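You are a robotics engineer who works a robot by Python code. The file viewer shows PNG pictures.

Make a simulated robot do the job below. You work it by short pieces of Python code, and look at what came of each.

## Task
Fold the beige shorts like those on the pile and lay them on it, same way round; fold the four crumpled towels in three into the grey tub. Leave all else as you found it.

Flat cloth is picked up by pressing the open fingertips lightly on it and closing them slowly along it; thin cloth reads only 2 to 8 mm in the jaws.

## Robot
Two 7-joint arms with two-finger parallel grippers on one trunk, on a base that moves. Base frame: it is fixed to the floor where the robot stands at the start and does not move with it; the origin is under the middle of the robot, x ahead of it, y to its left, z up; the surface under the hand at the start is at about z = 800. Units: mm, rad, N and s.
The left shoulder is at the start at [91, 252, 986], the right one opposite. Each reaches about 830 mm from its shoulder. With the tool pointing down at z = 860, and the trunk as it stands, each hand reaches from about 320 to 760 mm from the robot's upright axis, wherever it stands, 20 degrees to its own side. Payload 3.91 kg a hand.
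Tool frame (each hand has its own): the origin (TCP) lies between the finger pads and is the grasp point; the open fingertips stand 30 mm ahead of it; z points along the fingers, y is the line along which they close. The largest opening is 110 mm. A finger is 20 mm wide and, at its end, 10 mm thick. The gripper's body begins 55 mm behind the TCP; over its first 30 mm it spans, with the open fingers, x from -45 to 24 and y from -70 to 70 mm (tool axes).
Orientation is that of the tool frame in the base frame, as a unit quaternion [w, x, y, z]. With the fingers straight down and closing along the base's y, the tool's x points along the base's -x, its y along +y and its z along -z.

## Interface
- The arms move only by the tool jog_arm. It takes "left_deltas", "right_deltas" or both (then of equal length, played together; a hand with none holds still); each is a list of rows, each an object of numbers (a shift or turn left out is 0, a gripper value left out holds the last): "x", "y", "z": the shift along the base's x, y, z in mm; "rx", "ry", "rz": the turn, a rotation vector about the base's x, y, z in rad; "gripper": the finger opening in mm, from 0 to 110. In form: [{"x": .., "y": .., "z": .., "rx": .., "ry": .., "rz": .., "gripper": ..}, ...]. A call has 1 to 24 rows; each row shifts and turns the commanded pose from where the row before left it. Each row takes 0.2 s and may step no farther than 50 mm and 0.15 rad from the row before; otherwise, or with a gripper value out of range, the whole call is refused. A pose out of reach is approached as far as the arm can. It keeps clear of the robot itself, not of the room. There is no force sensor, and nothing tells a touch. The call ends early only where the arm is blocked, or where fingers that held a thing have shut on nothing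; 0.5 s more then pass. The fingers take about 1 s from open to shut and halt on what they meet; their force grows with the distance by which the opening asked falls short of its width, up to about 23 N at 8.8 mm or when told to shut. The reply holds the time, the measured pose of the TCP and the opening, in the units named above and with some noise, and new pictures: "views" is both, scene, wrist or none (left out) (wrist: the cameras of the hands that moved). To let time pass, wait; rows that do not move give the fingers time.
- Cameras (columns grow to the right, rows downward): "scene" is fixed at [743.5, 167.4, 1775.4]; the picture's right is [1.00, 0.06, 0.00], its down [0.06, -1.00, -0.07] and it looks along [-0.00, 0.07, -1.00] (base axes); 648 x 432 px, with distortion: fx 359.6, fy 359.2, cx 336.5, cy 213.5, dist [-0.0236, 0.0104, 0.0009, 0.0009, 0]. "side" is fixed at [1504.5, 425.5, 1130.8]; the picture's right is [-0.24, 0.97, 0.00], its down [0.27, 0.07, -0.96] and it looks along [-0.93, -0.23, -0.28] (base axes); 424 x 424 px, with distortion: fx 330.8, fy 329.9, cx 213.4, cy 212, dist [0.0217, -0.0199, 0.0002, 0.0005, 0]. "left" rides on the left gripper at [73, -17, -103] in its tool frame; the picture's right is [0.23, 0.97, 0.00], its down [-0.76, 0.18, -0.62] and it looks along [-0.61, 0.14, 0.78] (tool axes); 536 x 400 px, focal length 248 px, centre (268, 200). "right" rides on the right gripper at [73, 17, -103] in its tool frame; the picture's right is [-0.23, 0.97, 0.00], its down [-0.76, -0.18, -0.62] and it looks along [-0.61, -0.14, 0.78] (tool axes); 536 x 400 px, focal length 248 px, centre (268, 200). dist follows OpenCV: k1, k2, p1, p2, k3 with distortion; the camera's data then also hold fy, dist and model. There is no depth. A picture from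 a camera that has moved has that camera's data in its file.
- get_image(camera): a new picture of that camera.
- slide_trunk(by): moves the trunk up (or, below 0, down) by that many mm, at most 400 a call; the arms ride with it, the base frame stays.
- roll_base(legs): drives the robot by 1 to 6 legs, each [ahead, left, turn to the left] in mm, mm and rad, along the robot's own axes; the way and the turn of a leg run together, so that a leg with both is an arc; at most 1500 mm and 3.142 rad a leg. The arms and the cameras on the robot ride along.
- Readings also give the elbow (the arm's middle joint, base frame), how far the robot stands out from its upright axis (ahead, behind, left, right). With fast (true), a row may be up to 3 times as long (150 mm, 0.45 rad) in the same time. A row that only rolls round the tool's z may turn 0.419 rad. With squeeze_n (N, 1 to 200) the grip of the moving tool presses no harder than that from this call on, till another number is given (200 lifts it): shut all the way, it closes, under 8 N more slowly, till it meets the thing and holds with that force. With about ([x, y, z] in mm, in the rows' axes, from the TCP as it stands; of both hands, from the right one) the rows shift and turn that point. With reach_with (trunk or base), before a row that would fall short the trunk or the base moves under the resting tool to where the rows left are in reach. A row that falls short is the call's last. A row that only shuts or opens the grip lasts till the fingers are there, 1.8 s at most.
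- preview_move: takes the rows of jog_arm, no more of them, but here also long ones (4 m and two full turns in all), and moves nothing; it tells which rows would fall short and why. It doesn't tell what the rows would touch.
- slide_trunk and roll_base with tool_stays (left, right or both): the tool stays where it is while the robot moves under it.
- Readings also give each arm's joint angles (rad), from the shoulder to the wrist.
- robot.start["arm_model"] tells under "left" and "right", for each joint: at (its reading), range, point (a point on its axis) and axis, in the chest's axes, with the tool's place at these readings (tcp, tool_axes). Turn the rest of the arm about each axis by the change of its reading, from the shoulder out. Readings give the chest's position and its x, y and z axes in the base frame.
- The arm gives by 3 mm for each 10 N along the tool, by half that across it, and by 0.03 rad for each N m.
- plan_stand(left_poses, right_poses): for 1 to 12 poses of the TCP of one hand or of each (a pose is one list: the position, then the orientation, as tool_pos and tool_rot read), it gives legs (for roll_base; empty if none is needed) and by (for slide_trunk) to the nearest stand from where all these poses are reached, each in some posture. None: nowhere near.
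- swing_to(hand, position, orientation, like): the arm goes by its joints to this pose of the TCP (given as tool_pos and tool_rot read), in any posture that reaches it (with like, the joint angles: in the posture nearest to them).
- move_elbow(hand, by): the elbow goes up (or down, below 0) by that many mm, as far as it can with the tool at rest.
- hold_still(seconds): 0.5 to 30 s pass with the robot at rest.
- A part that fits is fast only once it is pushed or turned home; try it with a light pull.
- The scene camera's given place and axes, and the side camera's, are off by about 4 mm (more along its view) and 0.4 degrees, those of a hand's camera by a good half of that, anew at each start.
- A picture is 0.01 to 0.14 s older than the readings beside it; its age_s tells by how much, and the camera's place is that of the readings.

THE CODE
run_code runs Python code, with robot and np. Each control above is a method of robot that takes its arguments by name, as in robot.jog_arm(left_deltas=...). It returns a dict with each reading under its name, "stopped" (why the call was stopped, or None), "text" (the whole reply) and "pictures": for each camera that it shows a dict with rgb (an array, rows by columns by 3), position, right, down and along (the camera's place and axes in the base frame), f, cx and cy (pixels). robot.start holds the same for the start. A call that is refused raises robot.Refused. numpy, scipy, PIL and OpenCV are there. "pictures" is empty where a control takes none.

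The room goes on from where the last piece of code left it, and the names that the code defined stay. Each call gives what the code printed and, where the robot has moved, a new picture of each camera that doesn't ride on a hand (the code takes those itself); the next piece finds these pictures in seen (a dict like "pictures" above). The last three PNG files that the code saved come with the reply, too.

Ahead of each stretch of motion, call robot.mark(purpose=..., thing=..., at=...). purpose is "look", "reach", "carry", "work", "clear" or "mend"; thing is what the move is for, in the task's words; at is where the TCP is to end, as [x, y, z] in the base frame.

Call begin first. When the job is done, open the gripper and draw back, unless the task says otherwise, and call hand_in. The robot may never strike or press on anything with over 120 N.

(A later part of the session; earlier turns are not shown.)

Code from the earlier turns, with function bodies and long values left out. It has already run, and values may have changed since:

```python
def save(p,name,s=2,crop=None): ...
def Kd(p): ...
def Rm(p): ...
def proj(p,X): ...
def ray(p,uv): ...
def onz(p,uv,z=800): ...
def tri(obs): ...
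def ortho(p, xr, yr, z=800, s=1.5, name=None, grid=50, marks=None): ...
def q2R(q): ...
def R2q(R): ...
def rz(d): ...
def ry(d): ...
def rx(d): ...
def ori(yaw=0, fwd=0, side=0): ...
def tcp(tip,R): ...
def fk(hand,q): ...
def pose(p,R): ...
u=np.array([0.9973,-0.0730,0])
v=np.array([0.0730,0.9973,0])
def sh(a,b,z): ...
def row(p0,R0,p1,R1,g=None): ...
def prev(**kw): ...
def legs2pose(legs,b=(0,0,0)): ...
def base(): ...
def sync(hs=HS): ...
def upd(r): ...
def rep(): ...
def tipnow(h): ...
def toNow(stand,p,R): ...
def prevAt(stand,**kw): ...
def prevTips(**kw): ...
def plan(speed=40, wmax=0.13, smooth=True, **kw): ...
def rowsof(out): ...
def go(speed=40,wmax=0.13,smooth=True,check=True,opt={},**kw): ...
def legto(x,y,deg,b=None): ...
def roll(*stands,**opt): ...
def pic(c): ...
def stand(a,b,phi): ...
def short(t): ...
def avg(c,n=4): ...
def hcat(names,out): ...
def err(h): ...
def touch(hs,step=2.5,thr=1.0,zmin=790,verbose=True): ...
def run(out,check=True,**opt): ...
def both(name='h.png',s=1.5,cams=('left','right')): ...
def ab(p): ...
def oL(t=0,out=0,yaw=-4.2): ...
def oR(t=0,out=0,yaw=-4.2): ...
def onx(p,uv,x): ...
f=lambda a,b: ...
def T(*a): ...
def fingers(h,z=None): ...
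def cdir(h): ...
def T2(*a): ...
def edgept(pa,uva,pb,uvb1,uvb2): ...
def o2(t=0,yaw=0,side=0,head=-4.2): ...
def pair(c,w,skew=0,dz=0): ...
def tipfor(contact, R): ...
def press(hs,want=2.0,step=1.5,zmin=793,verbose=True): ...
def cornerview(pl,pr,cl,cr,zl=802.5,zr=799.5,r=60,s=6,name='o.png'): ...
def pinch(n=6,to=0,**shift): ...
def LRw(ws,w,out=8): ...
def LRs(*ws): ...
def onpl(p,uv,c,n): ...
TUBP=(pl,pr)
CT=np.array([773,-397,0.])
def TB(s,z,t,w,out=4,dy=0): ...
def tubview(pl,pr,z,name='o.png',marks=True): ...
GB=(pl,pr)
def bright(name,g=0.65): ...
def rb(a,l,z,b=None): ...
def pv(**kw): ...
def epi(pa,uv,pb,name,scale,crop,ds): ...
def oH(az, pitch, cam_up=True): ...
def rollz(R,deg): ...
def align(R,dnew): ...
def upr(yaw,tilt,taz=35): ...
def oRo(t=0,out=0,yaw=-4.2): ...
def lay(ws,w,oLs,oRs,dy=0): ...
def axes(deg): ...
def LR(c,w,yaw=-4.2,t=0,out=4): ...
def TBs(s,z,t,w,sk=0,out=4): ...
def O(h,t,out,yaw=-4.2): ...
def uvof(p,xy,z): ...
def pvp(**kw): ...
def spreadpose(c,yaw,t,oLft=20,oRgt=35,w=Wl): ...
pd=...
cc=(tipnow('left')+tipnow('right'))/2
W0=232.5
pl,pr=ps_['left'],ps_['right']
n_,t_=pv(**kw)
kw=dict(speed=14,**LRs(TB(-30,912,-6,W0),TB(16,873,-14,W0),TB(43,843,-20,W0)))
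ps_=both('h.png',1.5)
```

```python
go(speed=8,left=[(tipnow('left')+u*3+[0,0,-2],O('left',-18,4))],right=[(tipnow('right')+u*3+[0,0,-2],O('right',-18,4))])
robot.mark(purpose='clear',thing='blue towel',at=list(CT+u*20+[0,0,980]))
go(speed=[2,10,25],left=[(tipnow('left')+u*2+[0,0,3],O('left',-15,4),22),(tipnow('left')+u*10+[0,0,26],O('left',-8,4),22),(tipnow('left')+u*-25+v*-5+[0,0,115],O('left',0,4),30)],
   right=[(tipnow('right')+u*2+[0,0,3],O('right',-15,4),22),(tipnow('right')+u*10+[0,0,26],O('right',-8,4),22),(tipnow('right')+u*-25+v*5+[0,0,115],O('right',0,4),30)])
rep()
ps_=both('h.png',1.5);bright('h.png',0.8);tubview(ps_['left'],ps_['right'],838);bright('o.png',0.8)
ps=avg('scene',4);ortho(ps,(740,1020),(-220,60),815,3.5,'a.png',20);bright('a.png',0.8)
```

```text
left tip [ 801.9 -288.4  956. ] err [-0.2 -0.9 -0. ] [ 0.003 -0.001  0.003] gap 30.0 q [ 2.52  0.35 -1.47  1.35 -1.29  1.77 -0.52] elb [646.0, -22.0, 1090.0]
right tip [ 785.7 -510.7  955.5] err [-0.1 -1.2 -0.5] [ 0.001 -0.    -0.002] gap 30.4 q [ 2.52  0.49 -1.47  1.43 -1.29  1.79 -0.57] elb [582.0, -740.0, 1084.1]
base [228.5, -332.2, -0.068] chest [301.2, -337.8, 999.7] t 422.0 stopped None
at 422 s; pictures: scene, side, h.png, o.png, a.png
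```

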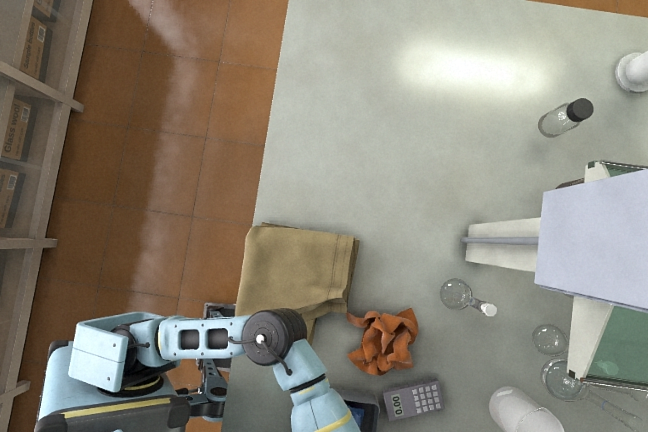

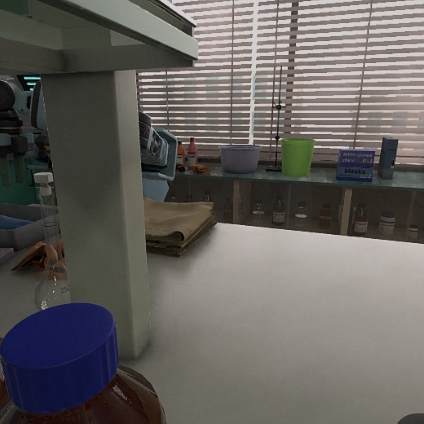

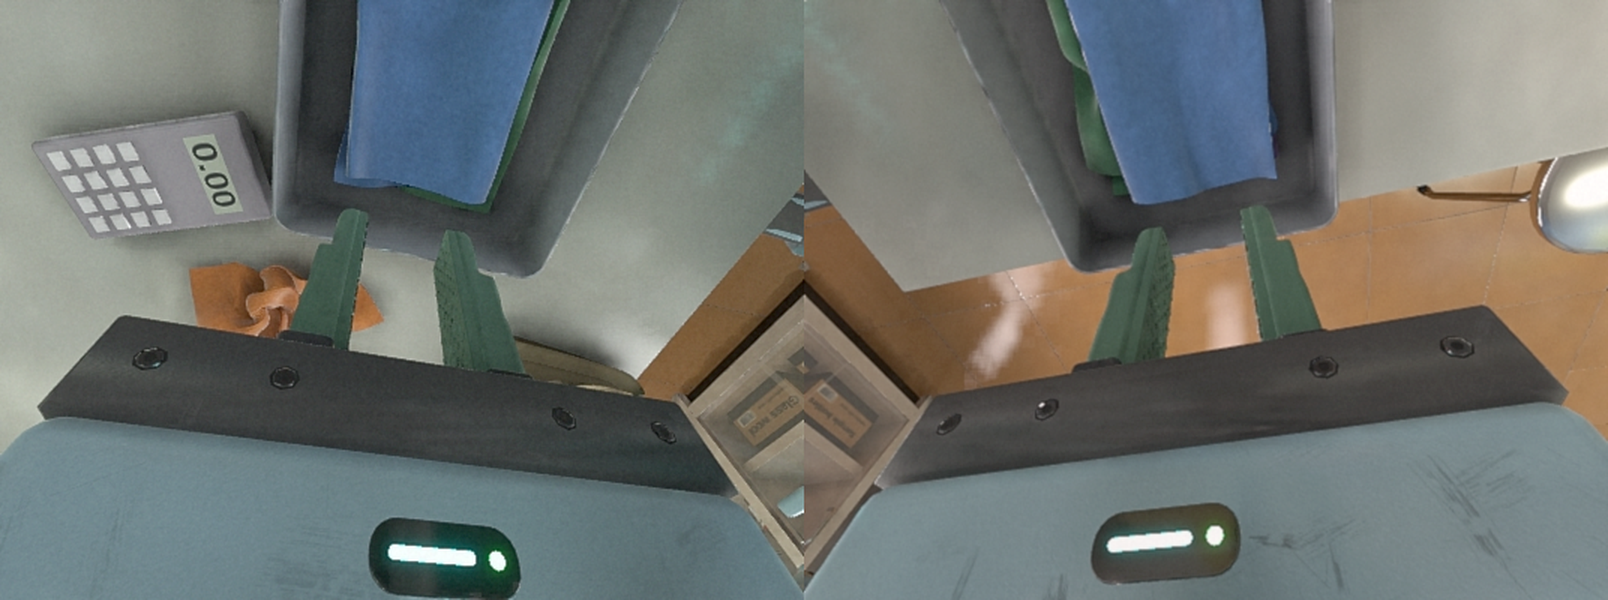

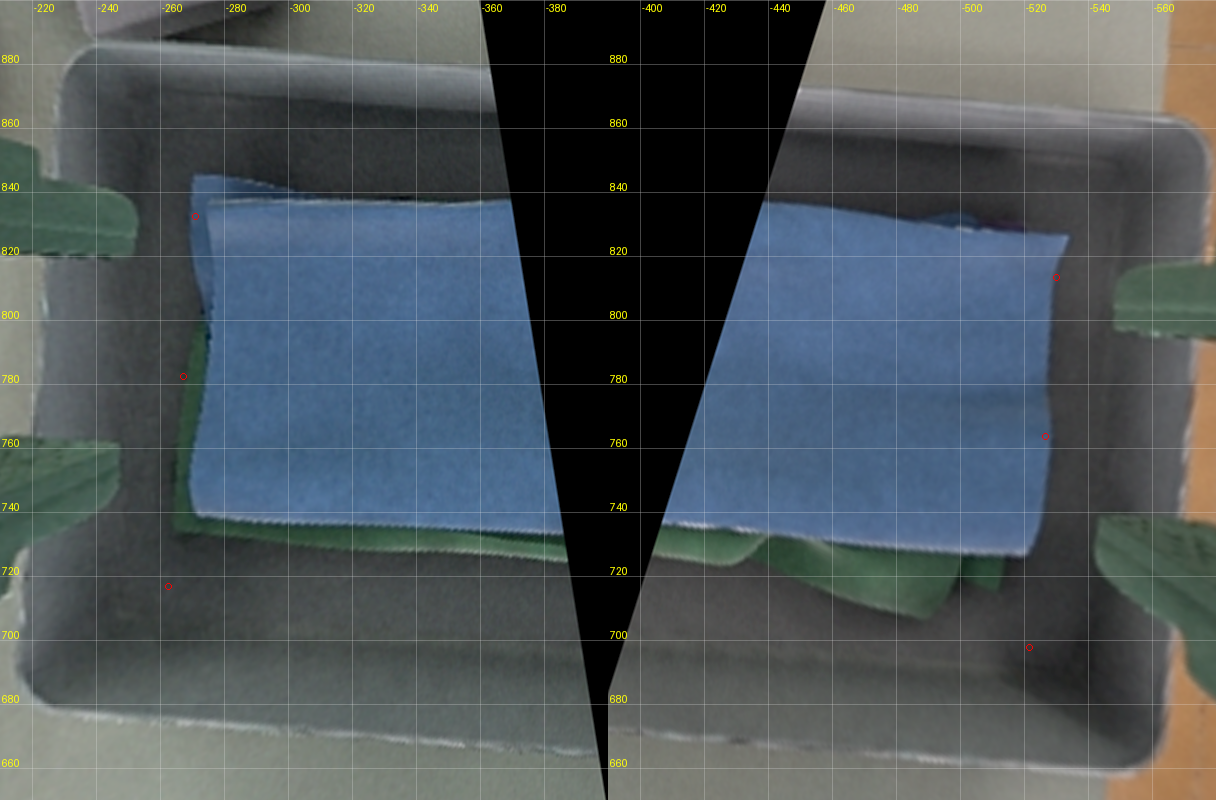

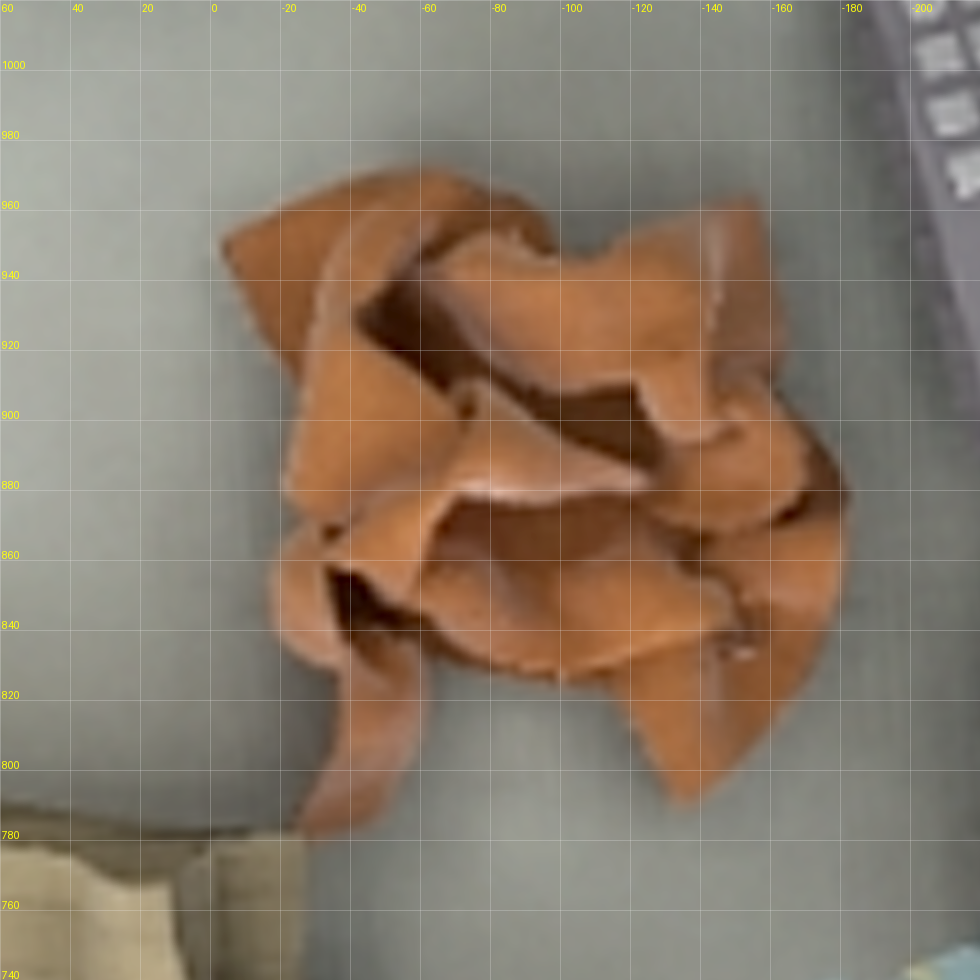

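```python
PO0=ps_['left']
robot.mark(purpose='reach',thing='orange towel',at=[812,-140,832])
r=roll((228,5,-4.2))
rep();pr=avg('right',3);pl=avg('left',2);save(pr,'a.png',2);bright('a.png',0.8)
ortho(pr,(760,900),(-210,-90),803,6,'o.png',10);bright('o.png',0.8)
```

```text
left tip [802.9  46.4 955.8] err [0. 0. 0.] [0. 0. 0.] gap 30.0 q [ 2.52  0.35 -1.47  1.35 -1.29  1.77 -0.52] elb [649.9, 314.0, 1089.0]
right tip [ 784.9 -175.7  955.6] err [0. 0. 0.] [0. 0. 0.] gap 30.4 q [ 2.52  0.49 -1.47  1.43 -1.29  1.79 -0.57] elb [580.0, -403.9, 1084.0]
base [226.3, 5.6, -0.078] chest [302.0, 0.8, 999.8] t 425.8 stopped None
at 426 s; pictures: scene, side, a.png, o.png
```

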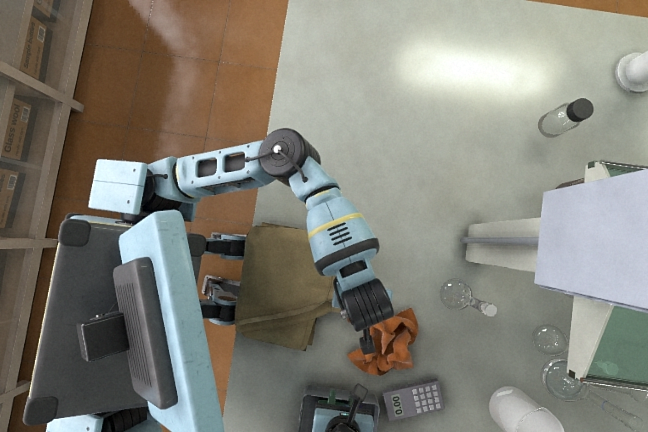

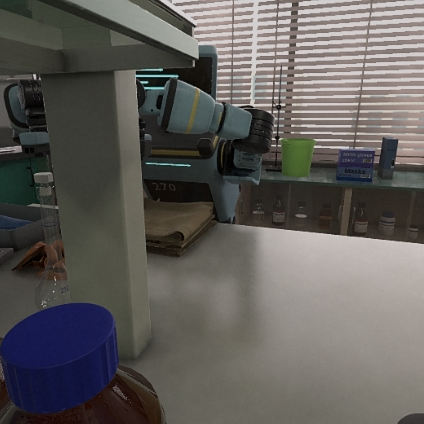

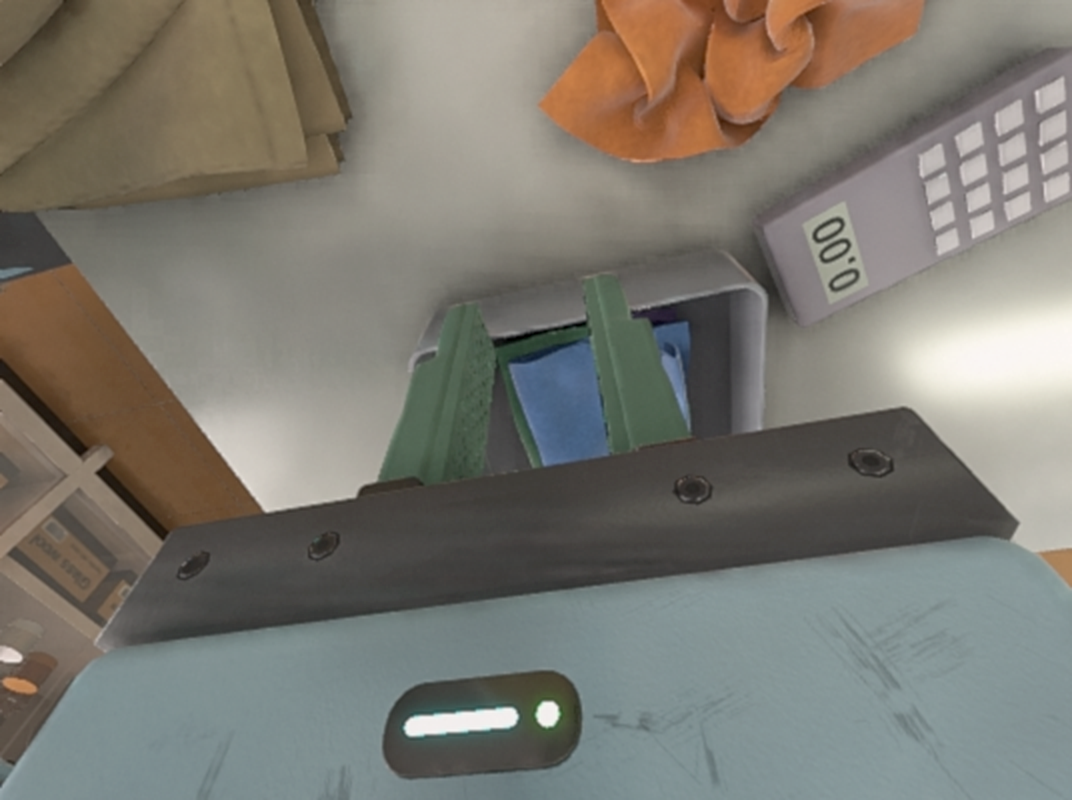

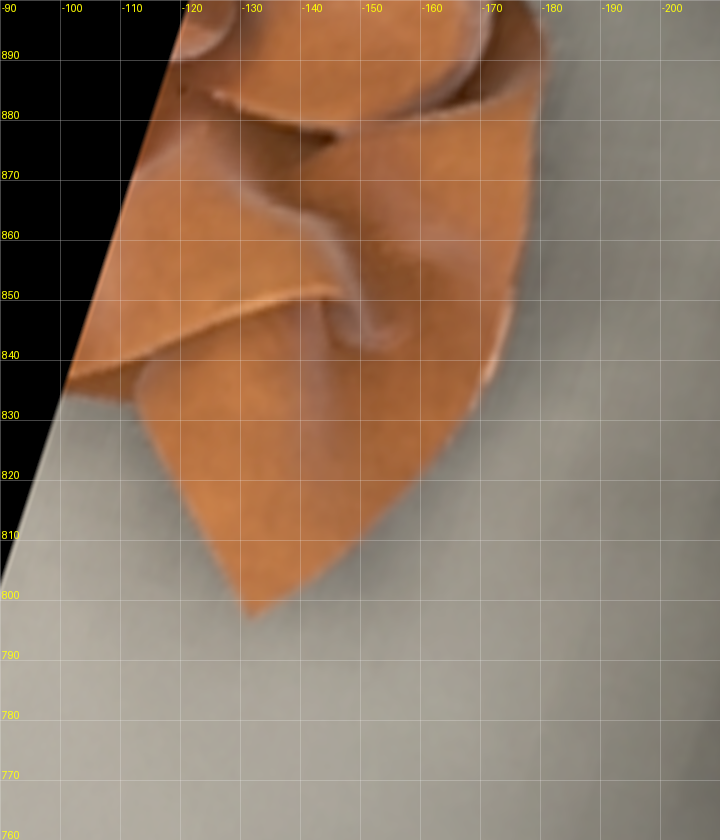

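```python
print('tip',T((pr,(540,104),2),(PO0,(383,320),1.5)))
print('tip',T((pr,(540,104),2),(TUBP[0],(457,228),1.5)))
print('tip',T((pr,(540,104),2),(GB[0],(278,333),1.5)))
save(pr,'a.png',6,(255,0,420,100));save(GB[0],'b.png',6,(20,160,200,250));save(PO0,'c.png',6,(115,160,270,240))
```

```text
tip (array([ 796.4, -131.9,  807.3]), [(-2.1, 0.9), (-1.5, -0.1)])
tip (array([ 795.8, -132.1,  798.6]), [(-2.4, 0.6), (-1.3, -0.4)])
tip (array([ 797.7, -131.3,  809.2]), [(-1.0, -0.0), (-0.8, -0.3)])
at 426 s; pictures: a.png, b.png, c.png
```

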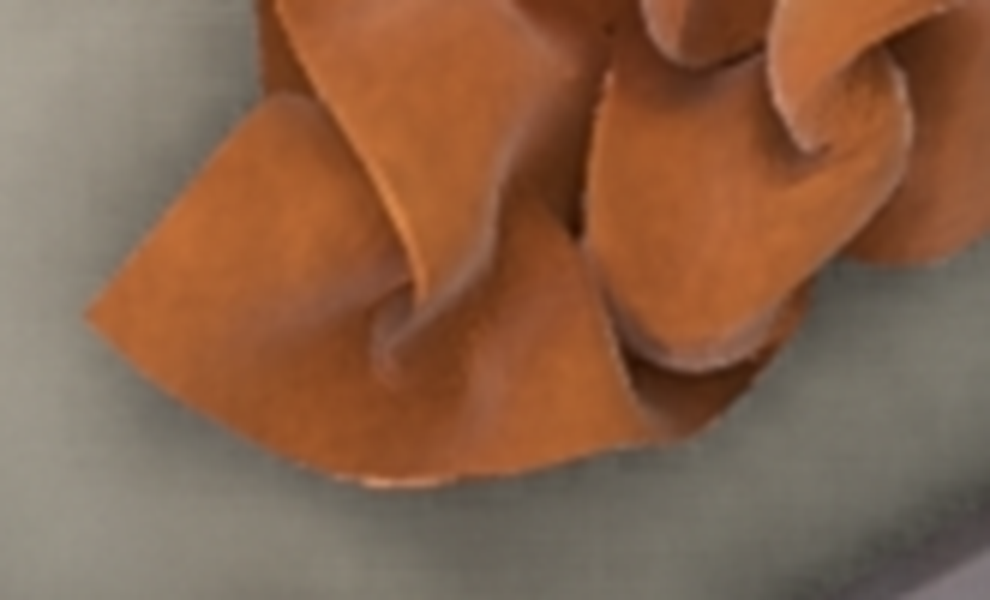

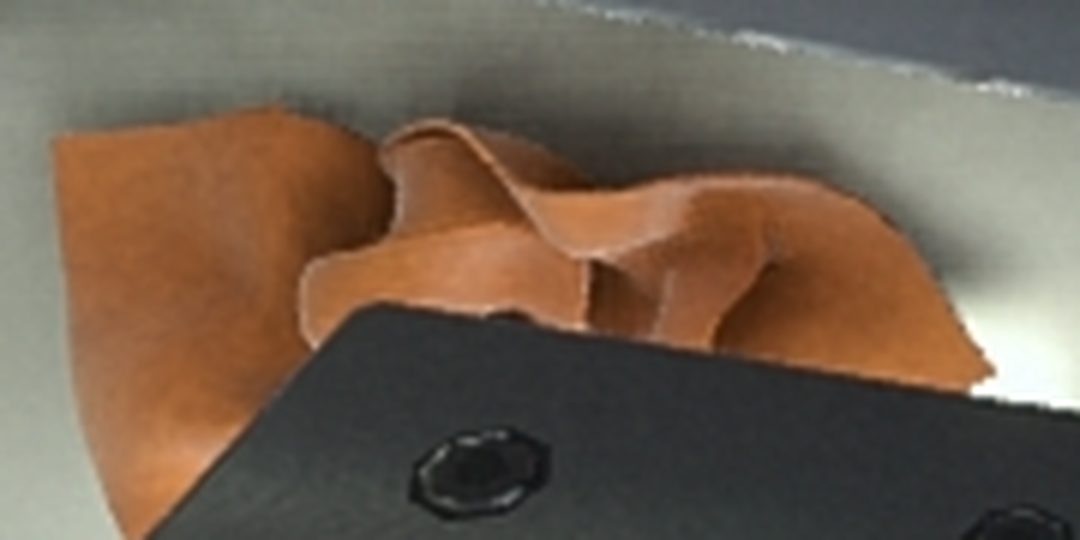

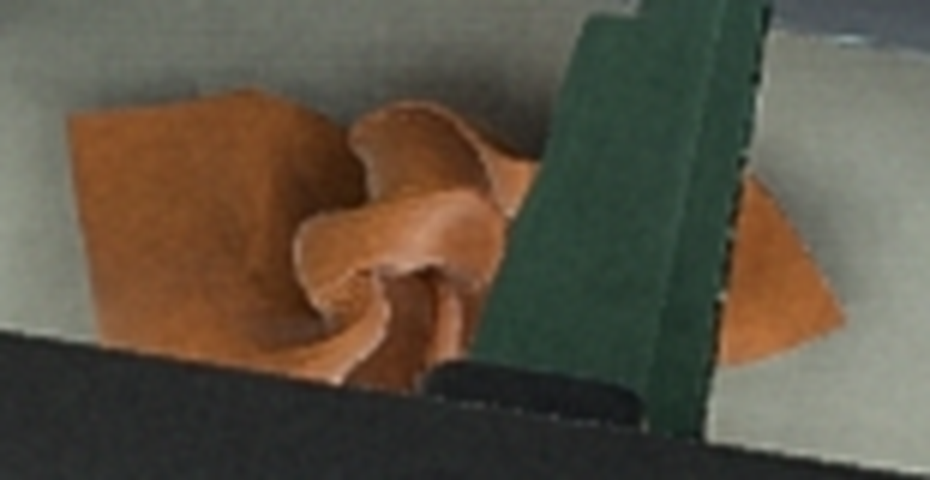

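```python
az=-11;dg,nn=axes(az);KO=np.array([797,-131.5,0]);G=31
tO=KO+dg*(9+G/2)+[0.6,0,0]
L0=tipnow('left')
go(speed=[26,14],right=[(tO+[-3,-4,870],oR(0,0,az),G),(tO+[0,0,830],)],left=[(L0+[-10,70,50],oL(0,22),36),(L0+[-15,120,85],oH(-80,45),40)])
pa=pic('right');ortho(pa,(770,870),(-185,-85),806,7,'o.png',10,marks=fingers('right'));rep()
```

```text
left tip [ 788.   166.  1040.7] err [ 0.2 -0.4 -0.1] [ 0.002 -0.    -0.006] gap 41.2 q [ 2.36  0.96 -1.14  1.66 -1.02  1.43 -0.48] elb [565.0, 492.1, 1033.1]
right tip [ 821.5 -136.3  829.8] err [-0.1 -0.1 -0.2] [-0.001  0.002 -0.001] gap 30.4 q [ 2.34  0.35 -1.58  1.34 -1.46  1.63 -0.46] elb [612.1, -361.1, 1028.9]
base [226.4, 5.8, -0.08] chest [302.2, 0.7, 999.8] t 428.1 stopped None
at 428 s; pictures: scene, side, o.png
```

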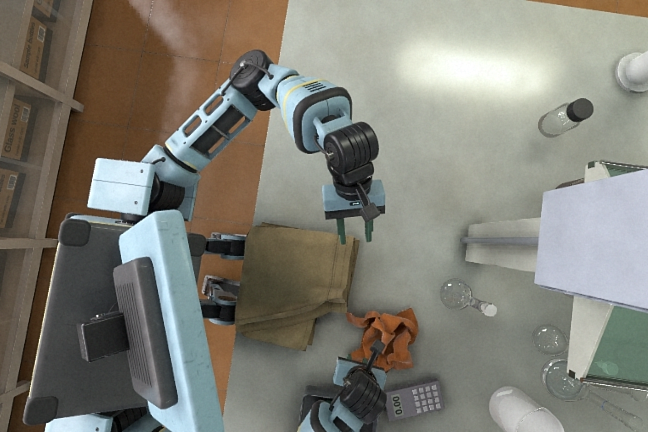

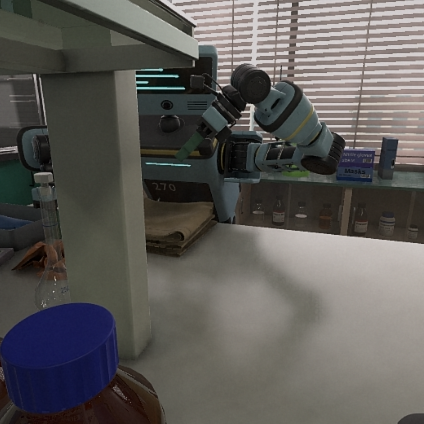

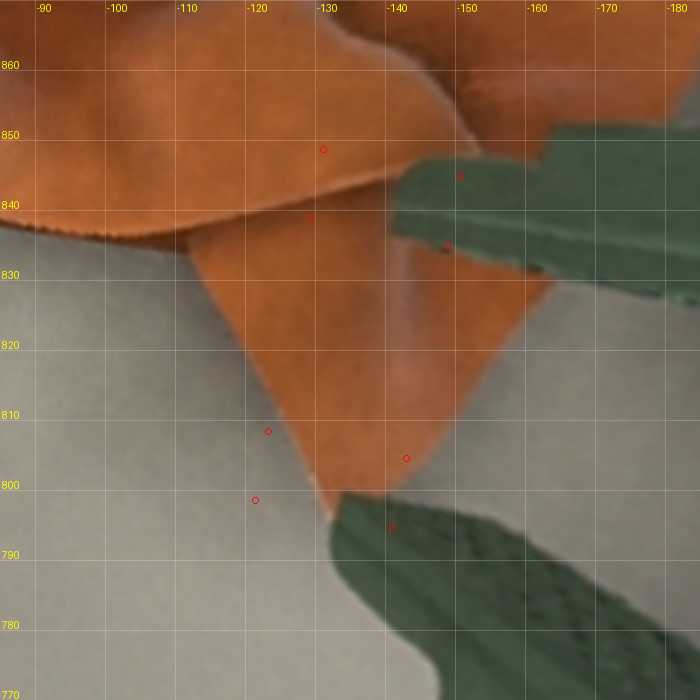

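```python
tO2=tO-dg*3+[0,-1.5,0]
go(speed=9,right=[(tO2+[0,0,799],)])
press(['right'])
pa=pic('right')
pinch(n=6,to=0,right=dg*2)
robot.mark(purpose='carry',thing='orange towel',at=list(rb(600,-60,1330)))
try: go(speed=12,right=[(tipnow('right')+[4,0,36],)])
except RuntimeError as e: print(e)
rep();pb=pic('right');save(np.concatenate([pa['rgb'][0:260,130:420],pb['rgb'][0:260,130:420]],1),'a.png',2.6)
```

```text
{'right': (799.0, 1.9)}
left tip [ 787.8  166.1 1040.8] err [ 0.  -0.3  0. ] [ 0.002 -0.    -0.006] gap 41.2 q [ 2.37  0.96 -1.14  1.66 -1.02  1.43 -0.48] elb [565.0, 492.1, 1033.1]
right tip [ 823.8 -137.4  835.3] err [-1.  -0.   0.3] [ 0.003 -0.003 -0.001] gap 0.0 q [ 2.35  0.35 -1.6   1.33 -1.44  1.62 -0.47] elb [611.0, -360.9, 1034.8]
base [226.3, 5.8, -0.078] chest [302.1, 0.9, 999.6] t 433.0 stopped None
at 433 s; pictures: scene, side, a.png
```

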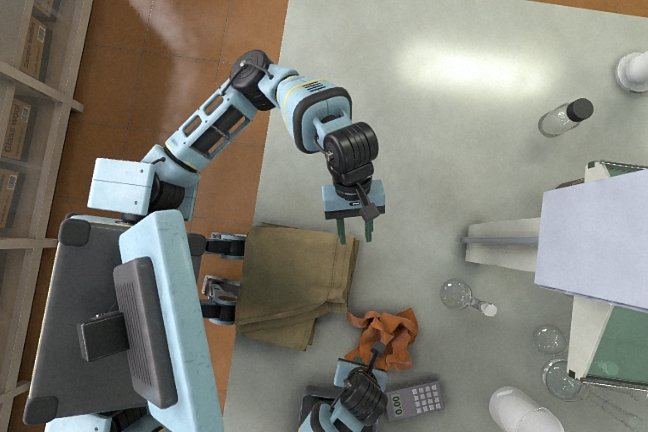

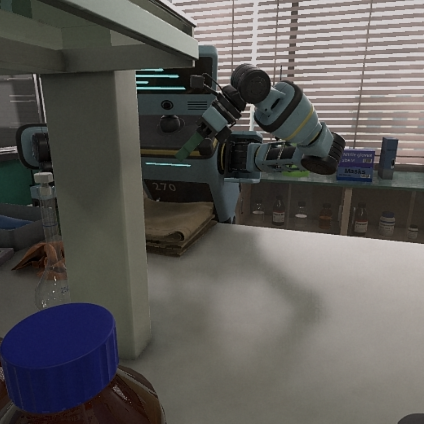

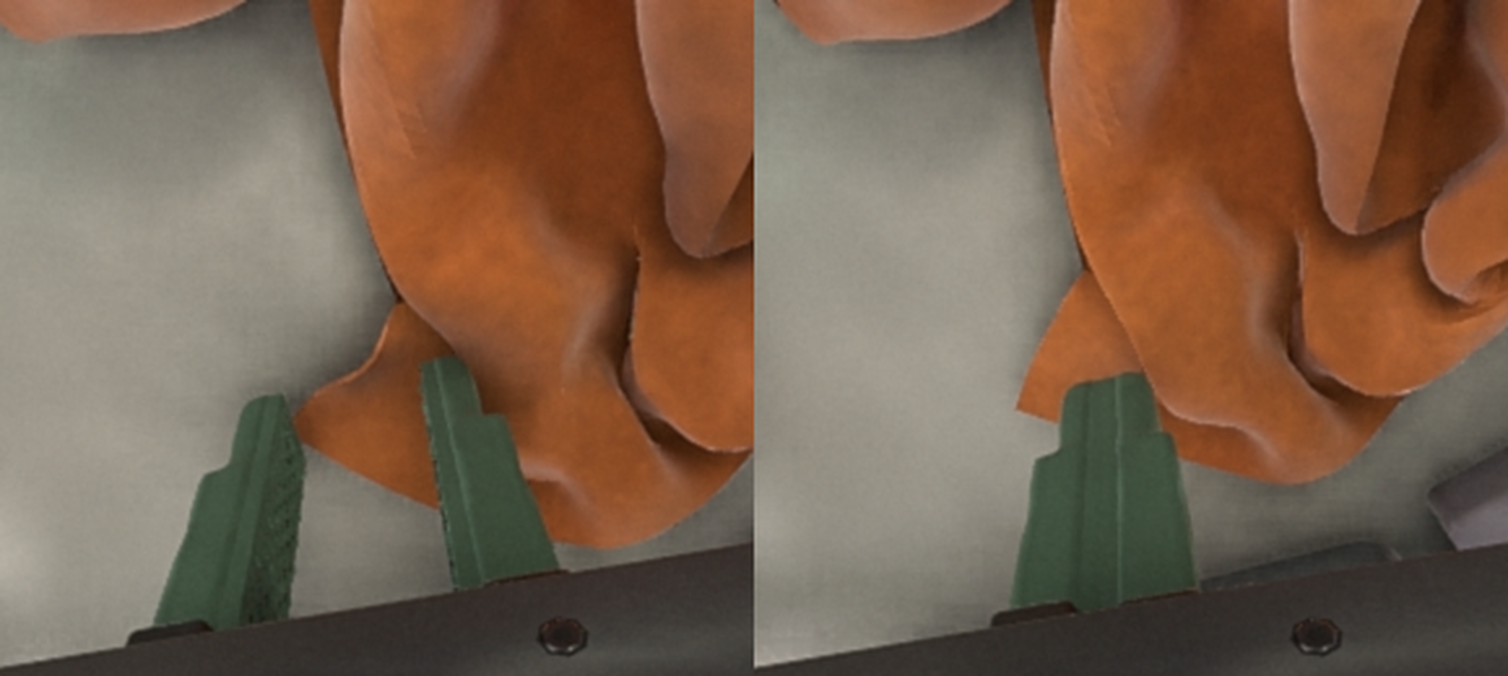

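```python
pr=avg('right',2);ortho(pr,(760,870),(-190,-80),803,7,'o.png',10,marks=fingers('right'))
ps=avg('scene',3);ortho(ps,(740,900),(-200,-40),805,5,'a.png',20)
```

```text
at 433 s; pictures: o.png, a.png
```

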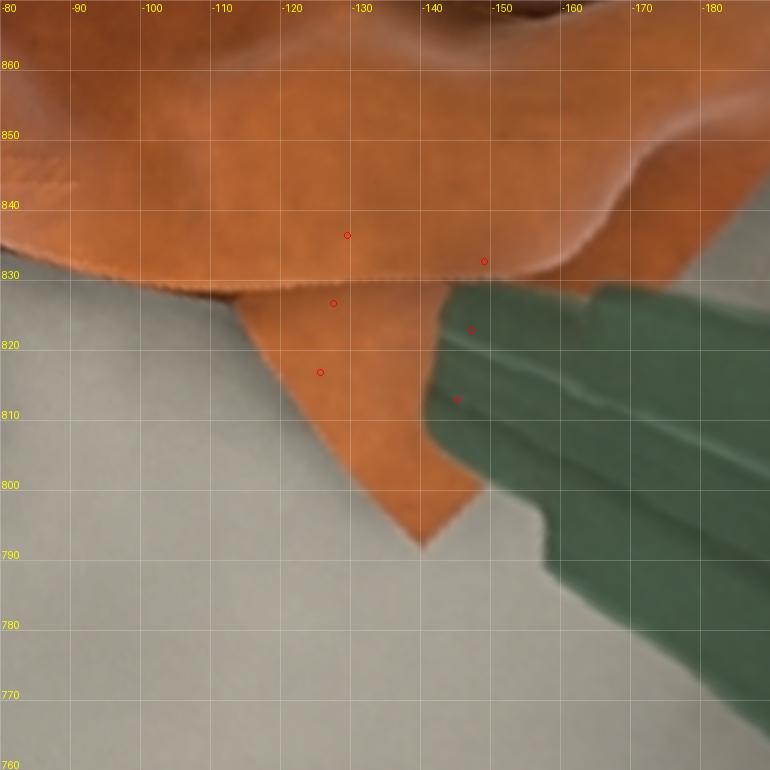

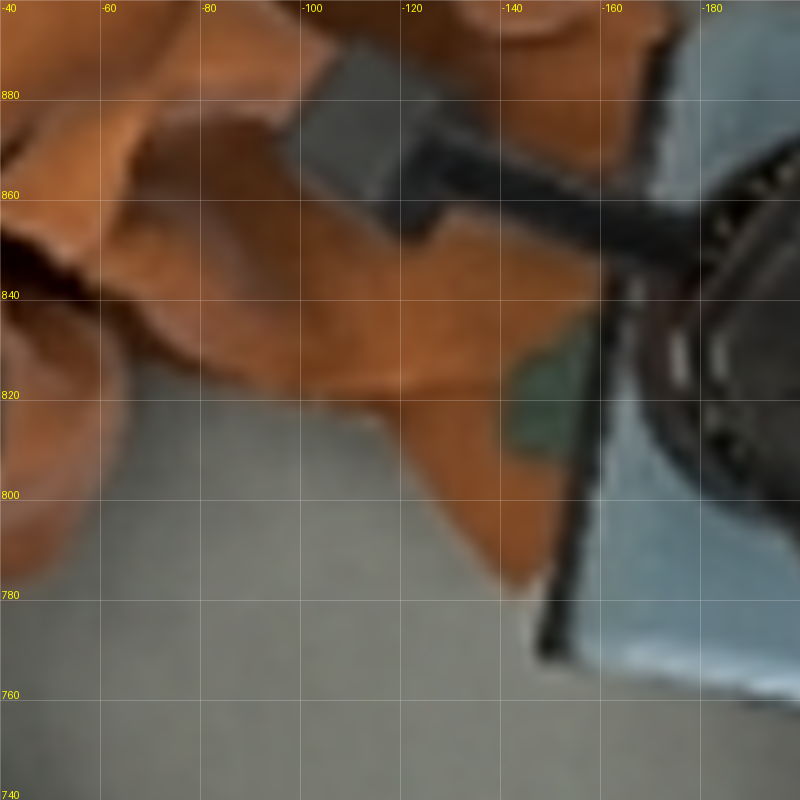

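```python
robot.mark(purpose='mend',thing='orange towel',at=[820,-141,830])
tO=np.array([820.3,-141.4,0]);T0=tipnow('right')
kw=dict(wmax=0.145,right=[(T0+[-8,-2,8],oR(0,0,-45),22),(tO+[-4,0,836],oR(0,0,-93),32)])
n_,t_=pv(**kw);print(n_,t_)
go(**kw)
pa=pic('right');ortho(pa,(760,870),(-195,-85),803,7,'o.png',10,marks=fingers('right'));save(pa,'a.png',2);rep()
```

```text
10 every row is in reach
left tip [ 788.   166.1 1040.7] err [ 0.2 -0.3 -0.1] [ 0.002 -0.    -0.006] gap 41.2 q [ 2.36  0.96 -1.14  1.66 -1.02  1.43 -0.48] elb [565.0, 492.1, 1033.1]
right tip [ 816.2 -141.7  836.1] err [-0.2 -0.3  0.1] [-0.    -0.002 -0.006] gap 32.8 q [ 2.4   0.37 -1.66  1.38 -1.4   1.59  0.98] elb [605.9, -367.8, 1045.9]
base [226.4, 5.8, -0.078] chest [302.1, 0.9, 999.8] t 435.5 stopped None
at 436 s; pictures: scene, side, o.png, a.png
```

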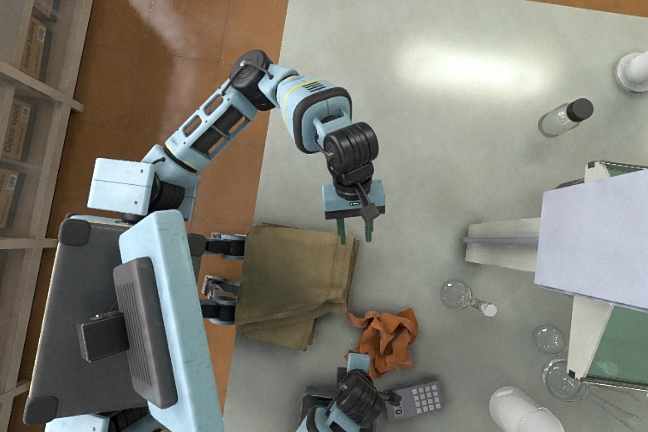

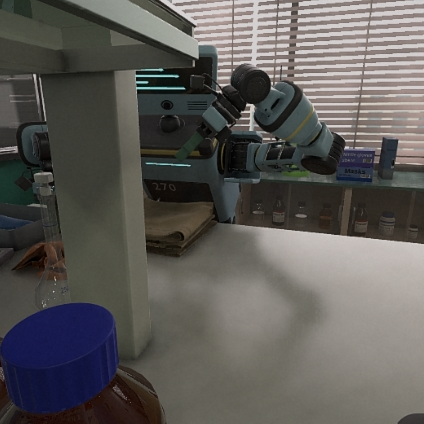

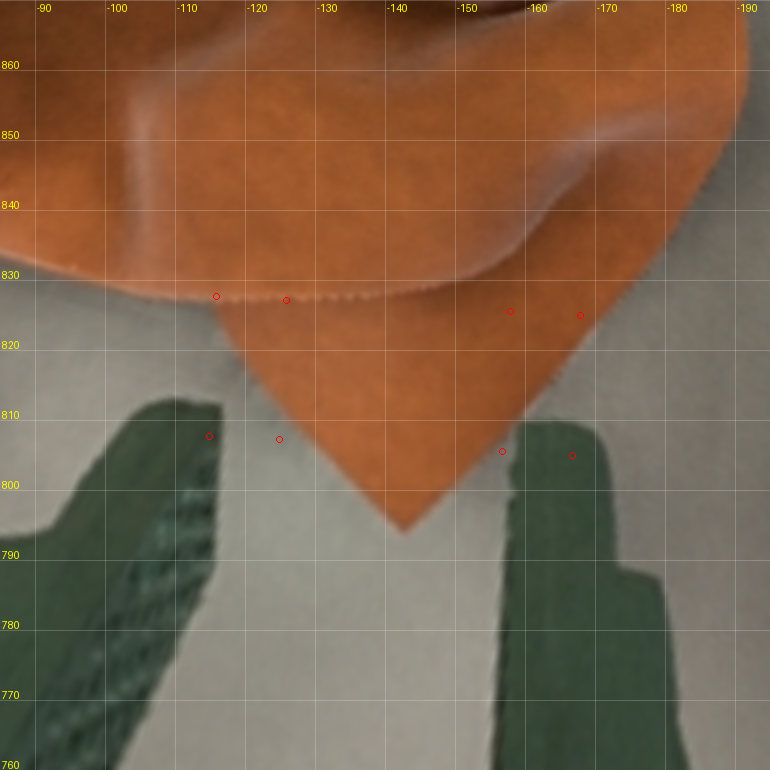

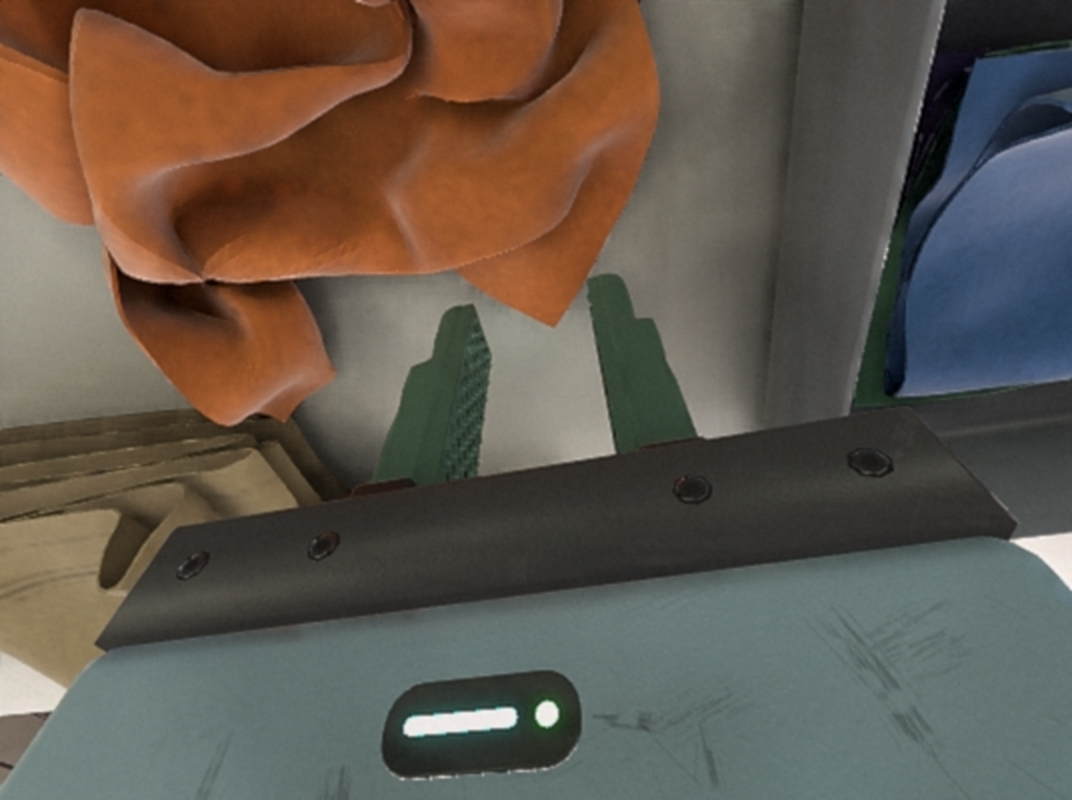

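```python
tO=np.array([823,-142.6,0])
go(speed=[12,8],right=[(tO+[-2,0,820],),(tO+[0,0,799],)])
press(['right'])
pa=pic('right')
pinch(n=6,to=0,right=[0,0,0])
robot.mark(purpose='carry',thing='orange towel',at=list(rb(650,-60,1260)))
try: go(speed=12,right=[(tipnow('right')+[-2,0,30],)])
except RuntimeError as e: print(e)
rep();pb=pic('right');save(np.concatenate([pa['rgb'][0:260,130:420],pb['rgb'][0:260,130:420]],1),'a.png',2.6)
```

```text
{'right': (798.4, 2.0)}
left tip [ 787.9  166.1 1040.7] err [ 0.1 -0.3  0. ] [ 0.002  0.    -0.004] gap 41.2 q [ 2.36  0.96 -1.14  1.66 -1.02  1.43 -0.48] elb [565.0, 492.1, 1033.1]
right tip [ 820.7 -142.8  828.5] err [-0.2 -0.3  0.1] [0.004 0.002 0.   ] gap 0.0 q [ 2.38  0.36 -1.65  1.35 -1.41  1.58  0.96] elb [608.0, -367.1, 1040.1]
base [226.4, 5.8, -0.08] chest [302.1, 0.9, 999.8] t 445.8 stopped None
at 446 s; pictures: scene, side, a.png
```

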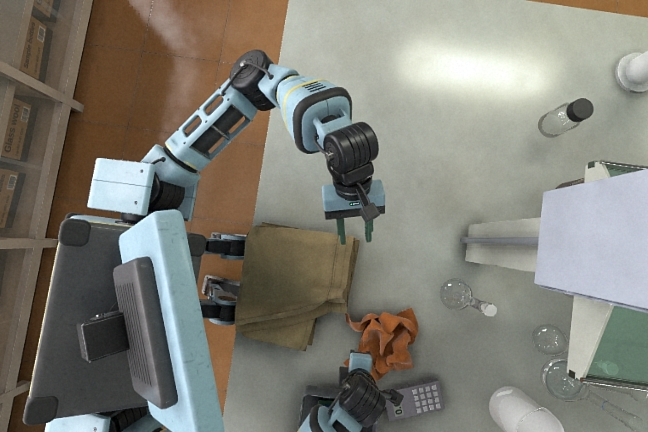

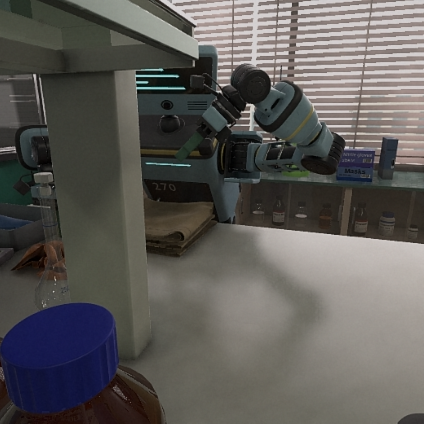

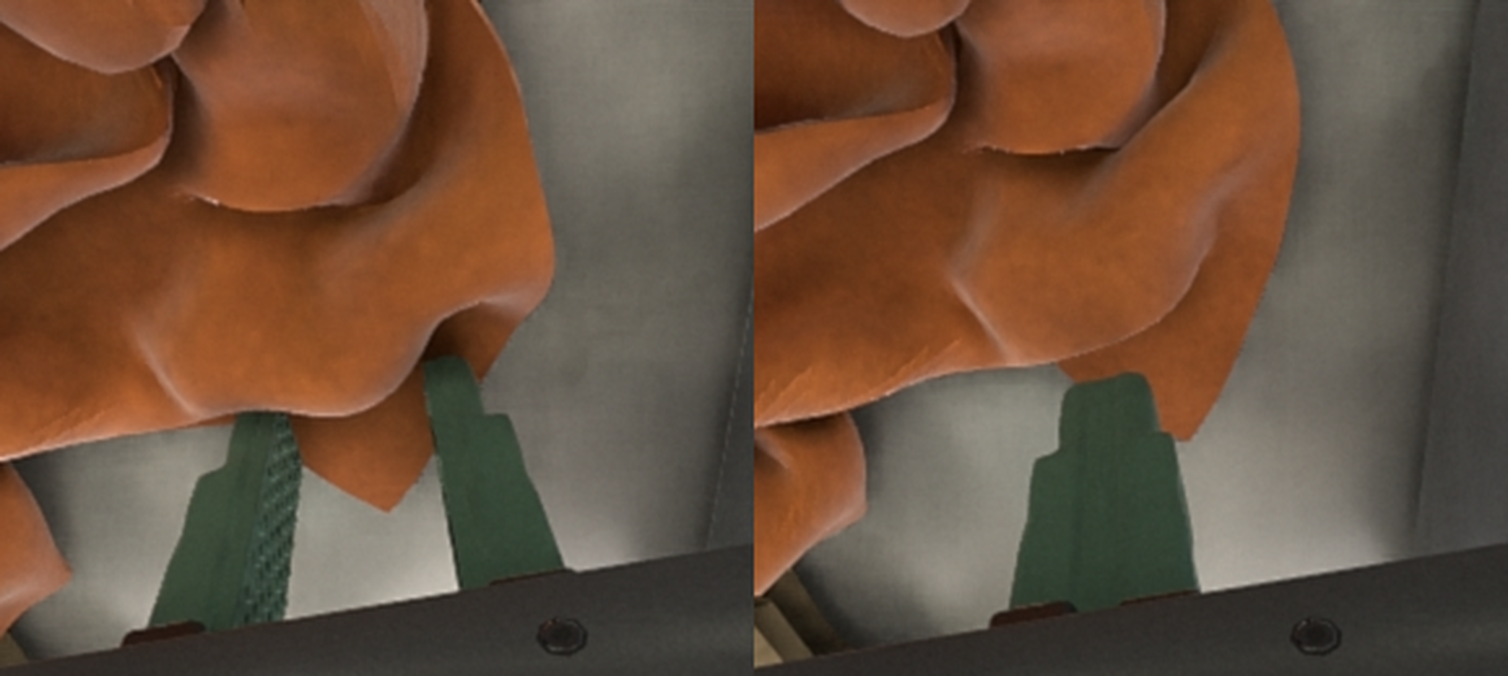

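```python
pr=avg('right',2);ortho(pr,(770,900),(-220,-90),803,6,'o.png',10,marks=fingers('right'));save(pr,'a.png',2);PR0=pr
```

```text
at 446 s; pictures: o.png, a.png
```

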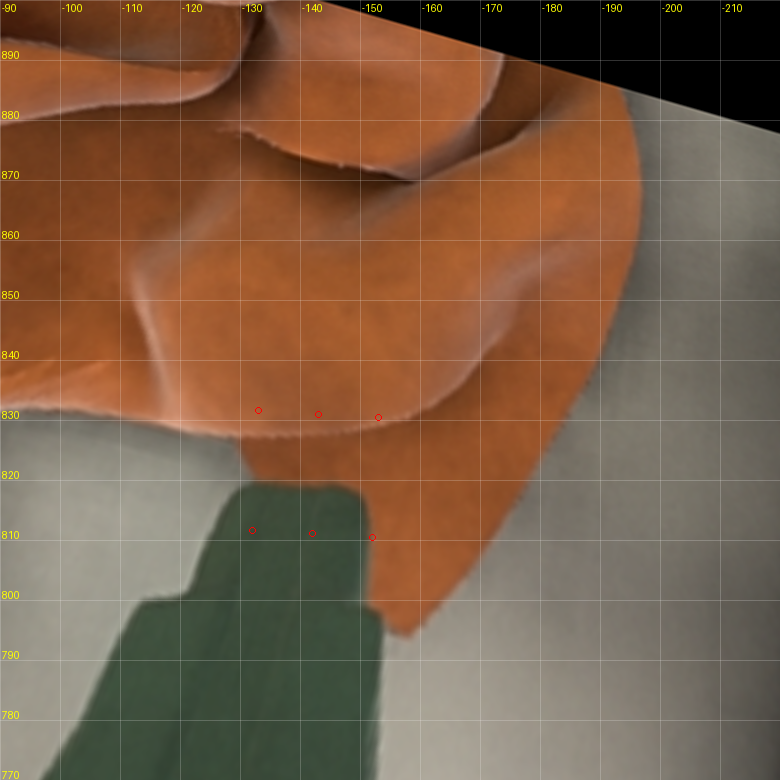

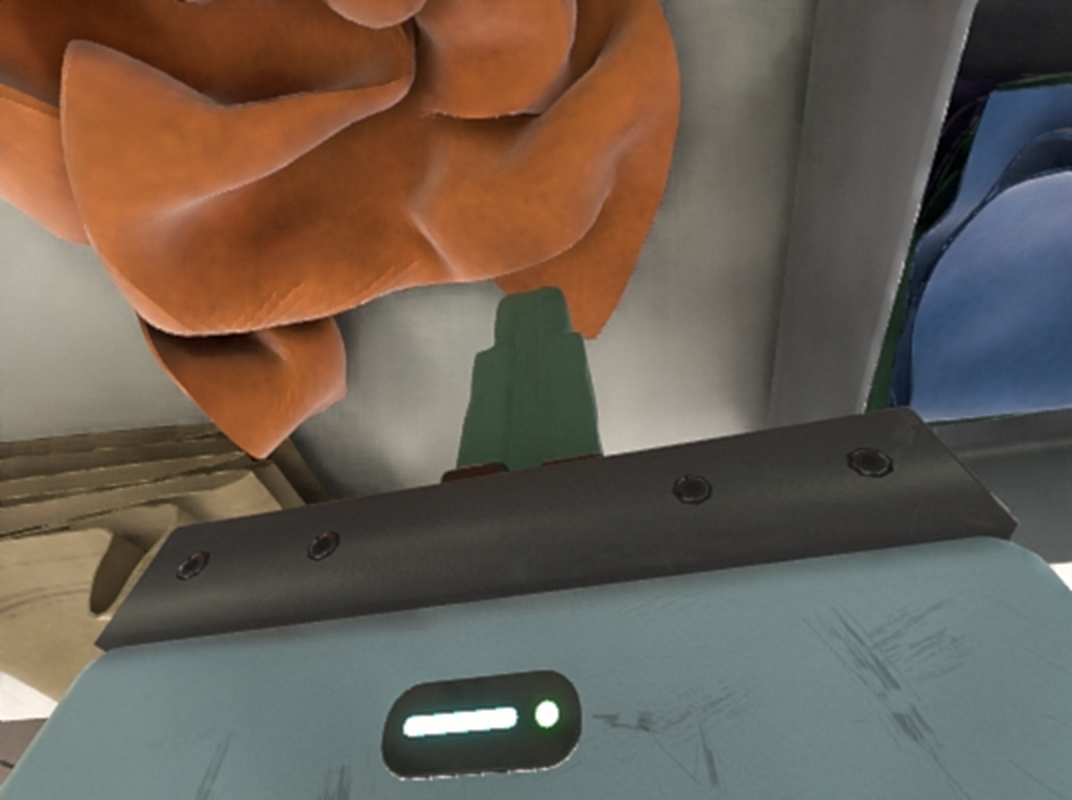

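```python
robot.mark(purpose='mend',thing='orange towel',at=[827,-166,830])
az=-31;dg,nn=axes(az);G=41
tO=np.array([794,-157,0.])+dg*(13+G/2)+nn*7;T0=tipnow('right');print(tO)
kw=dict(wmax=0.145,right=[(T0+[-4,-14,14],oR(0,0,-62),25),(tO+[0,0,836],oR(0,0,az),G)])
go(**kw)
pa=pic('right');ortho(pa,(770,890),(-220,-100),804,6.5,'o.png',10,marks=fingers('right'));save(pa,'a.png',2);rep()
```

```text
[ 826.3203711 -168.2536044    0.       ]
left tip [ 788.1  166.  1040.5] err [ 0.3 -0.4 -0.2] [ 0.002  0.    -0.004] gap 41.2 q [ 2.36  0.96 -1.14  1.66 -1.02  1.43 -0.48] elb [564.9, 492.1, 1034.2]
right tip [ 826.7 -168.   836.1] err [0.4 0.2 0.1] [ 0.002  0.001 -0.001] gap 41.2 q [ 2.36  0.41 -1.61  1.34 -1.44  1.62 -0.17] elb [603.1, -380.0, 1034.9]
base [226.4, 5.8, -0.08] chest [302.2, 0.8, 1000.1] t 447.8 stopped None
at 448 s; pictures: scene, side, o.png, a.png
```

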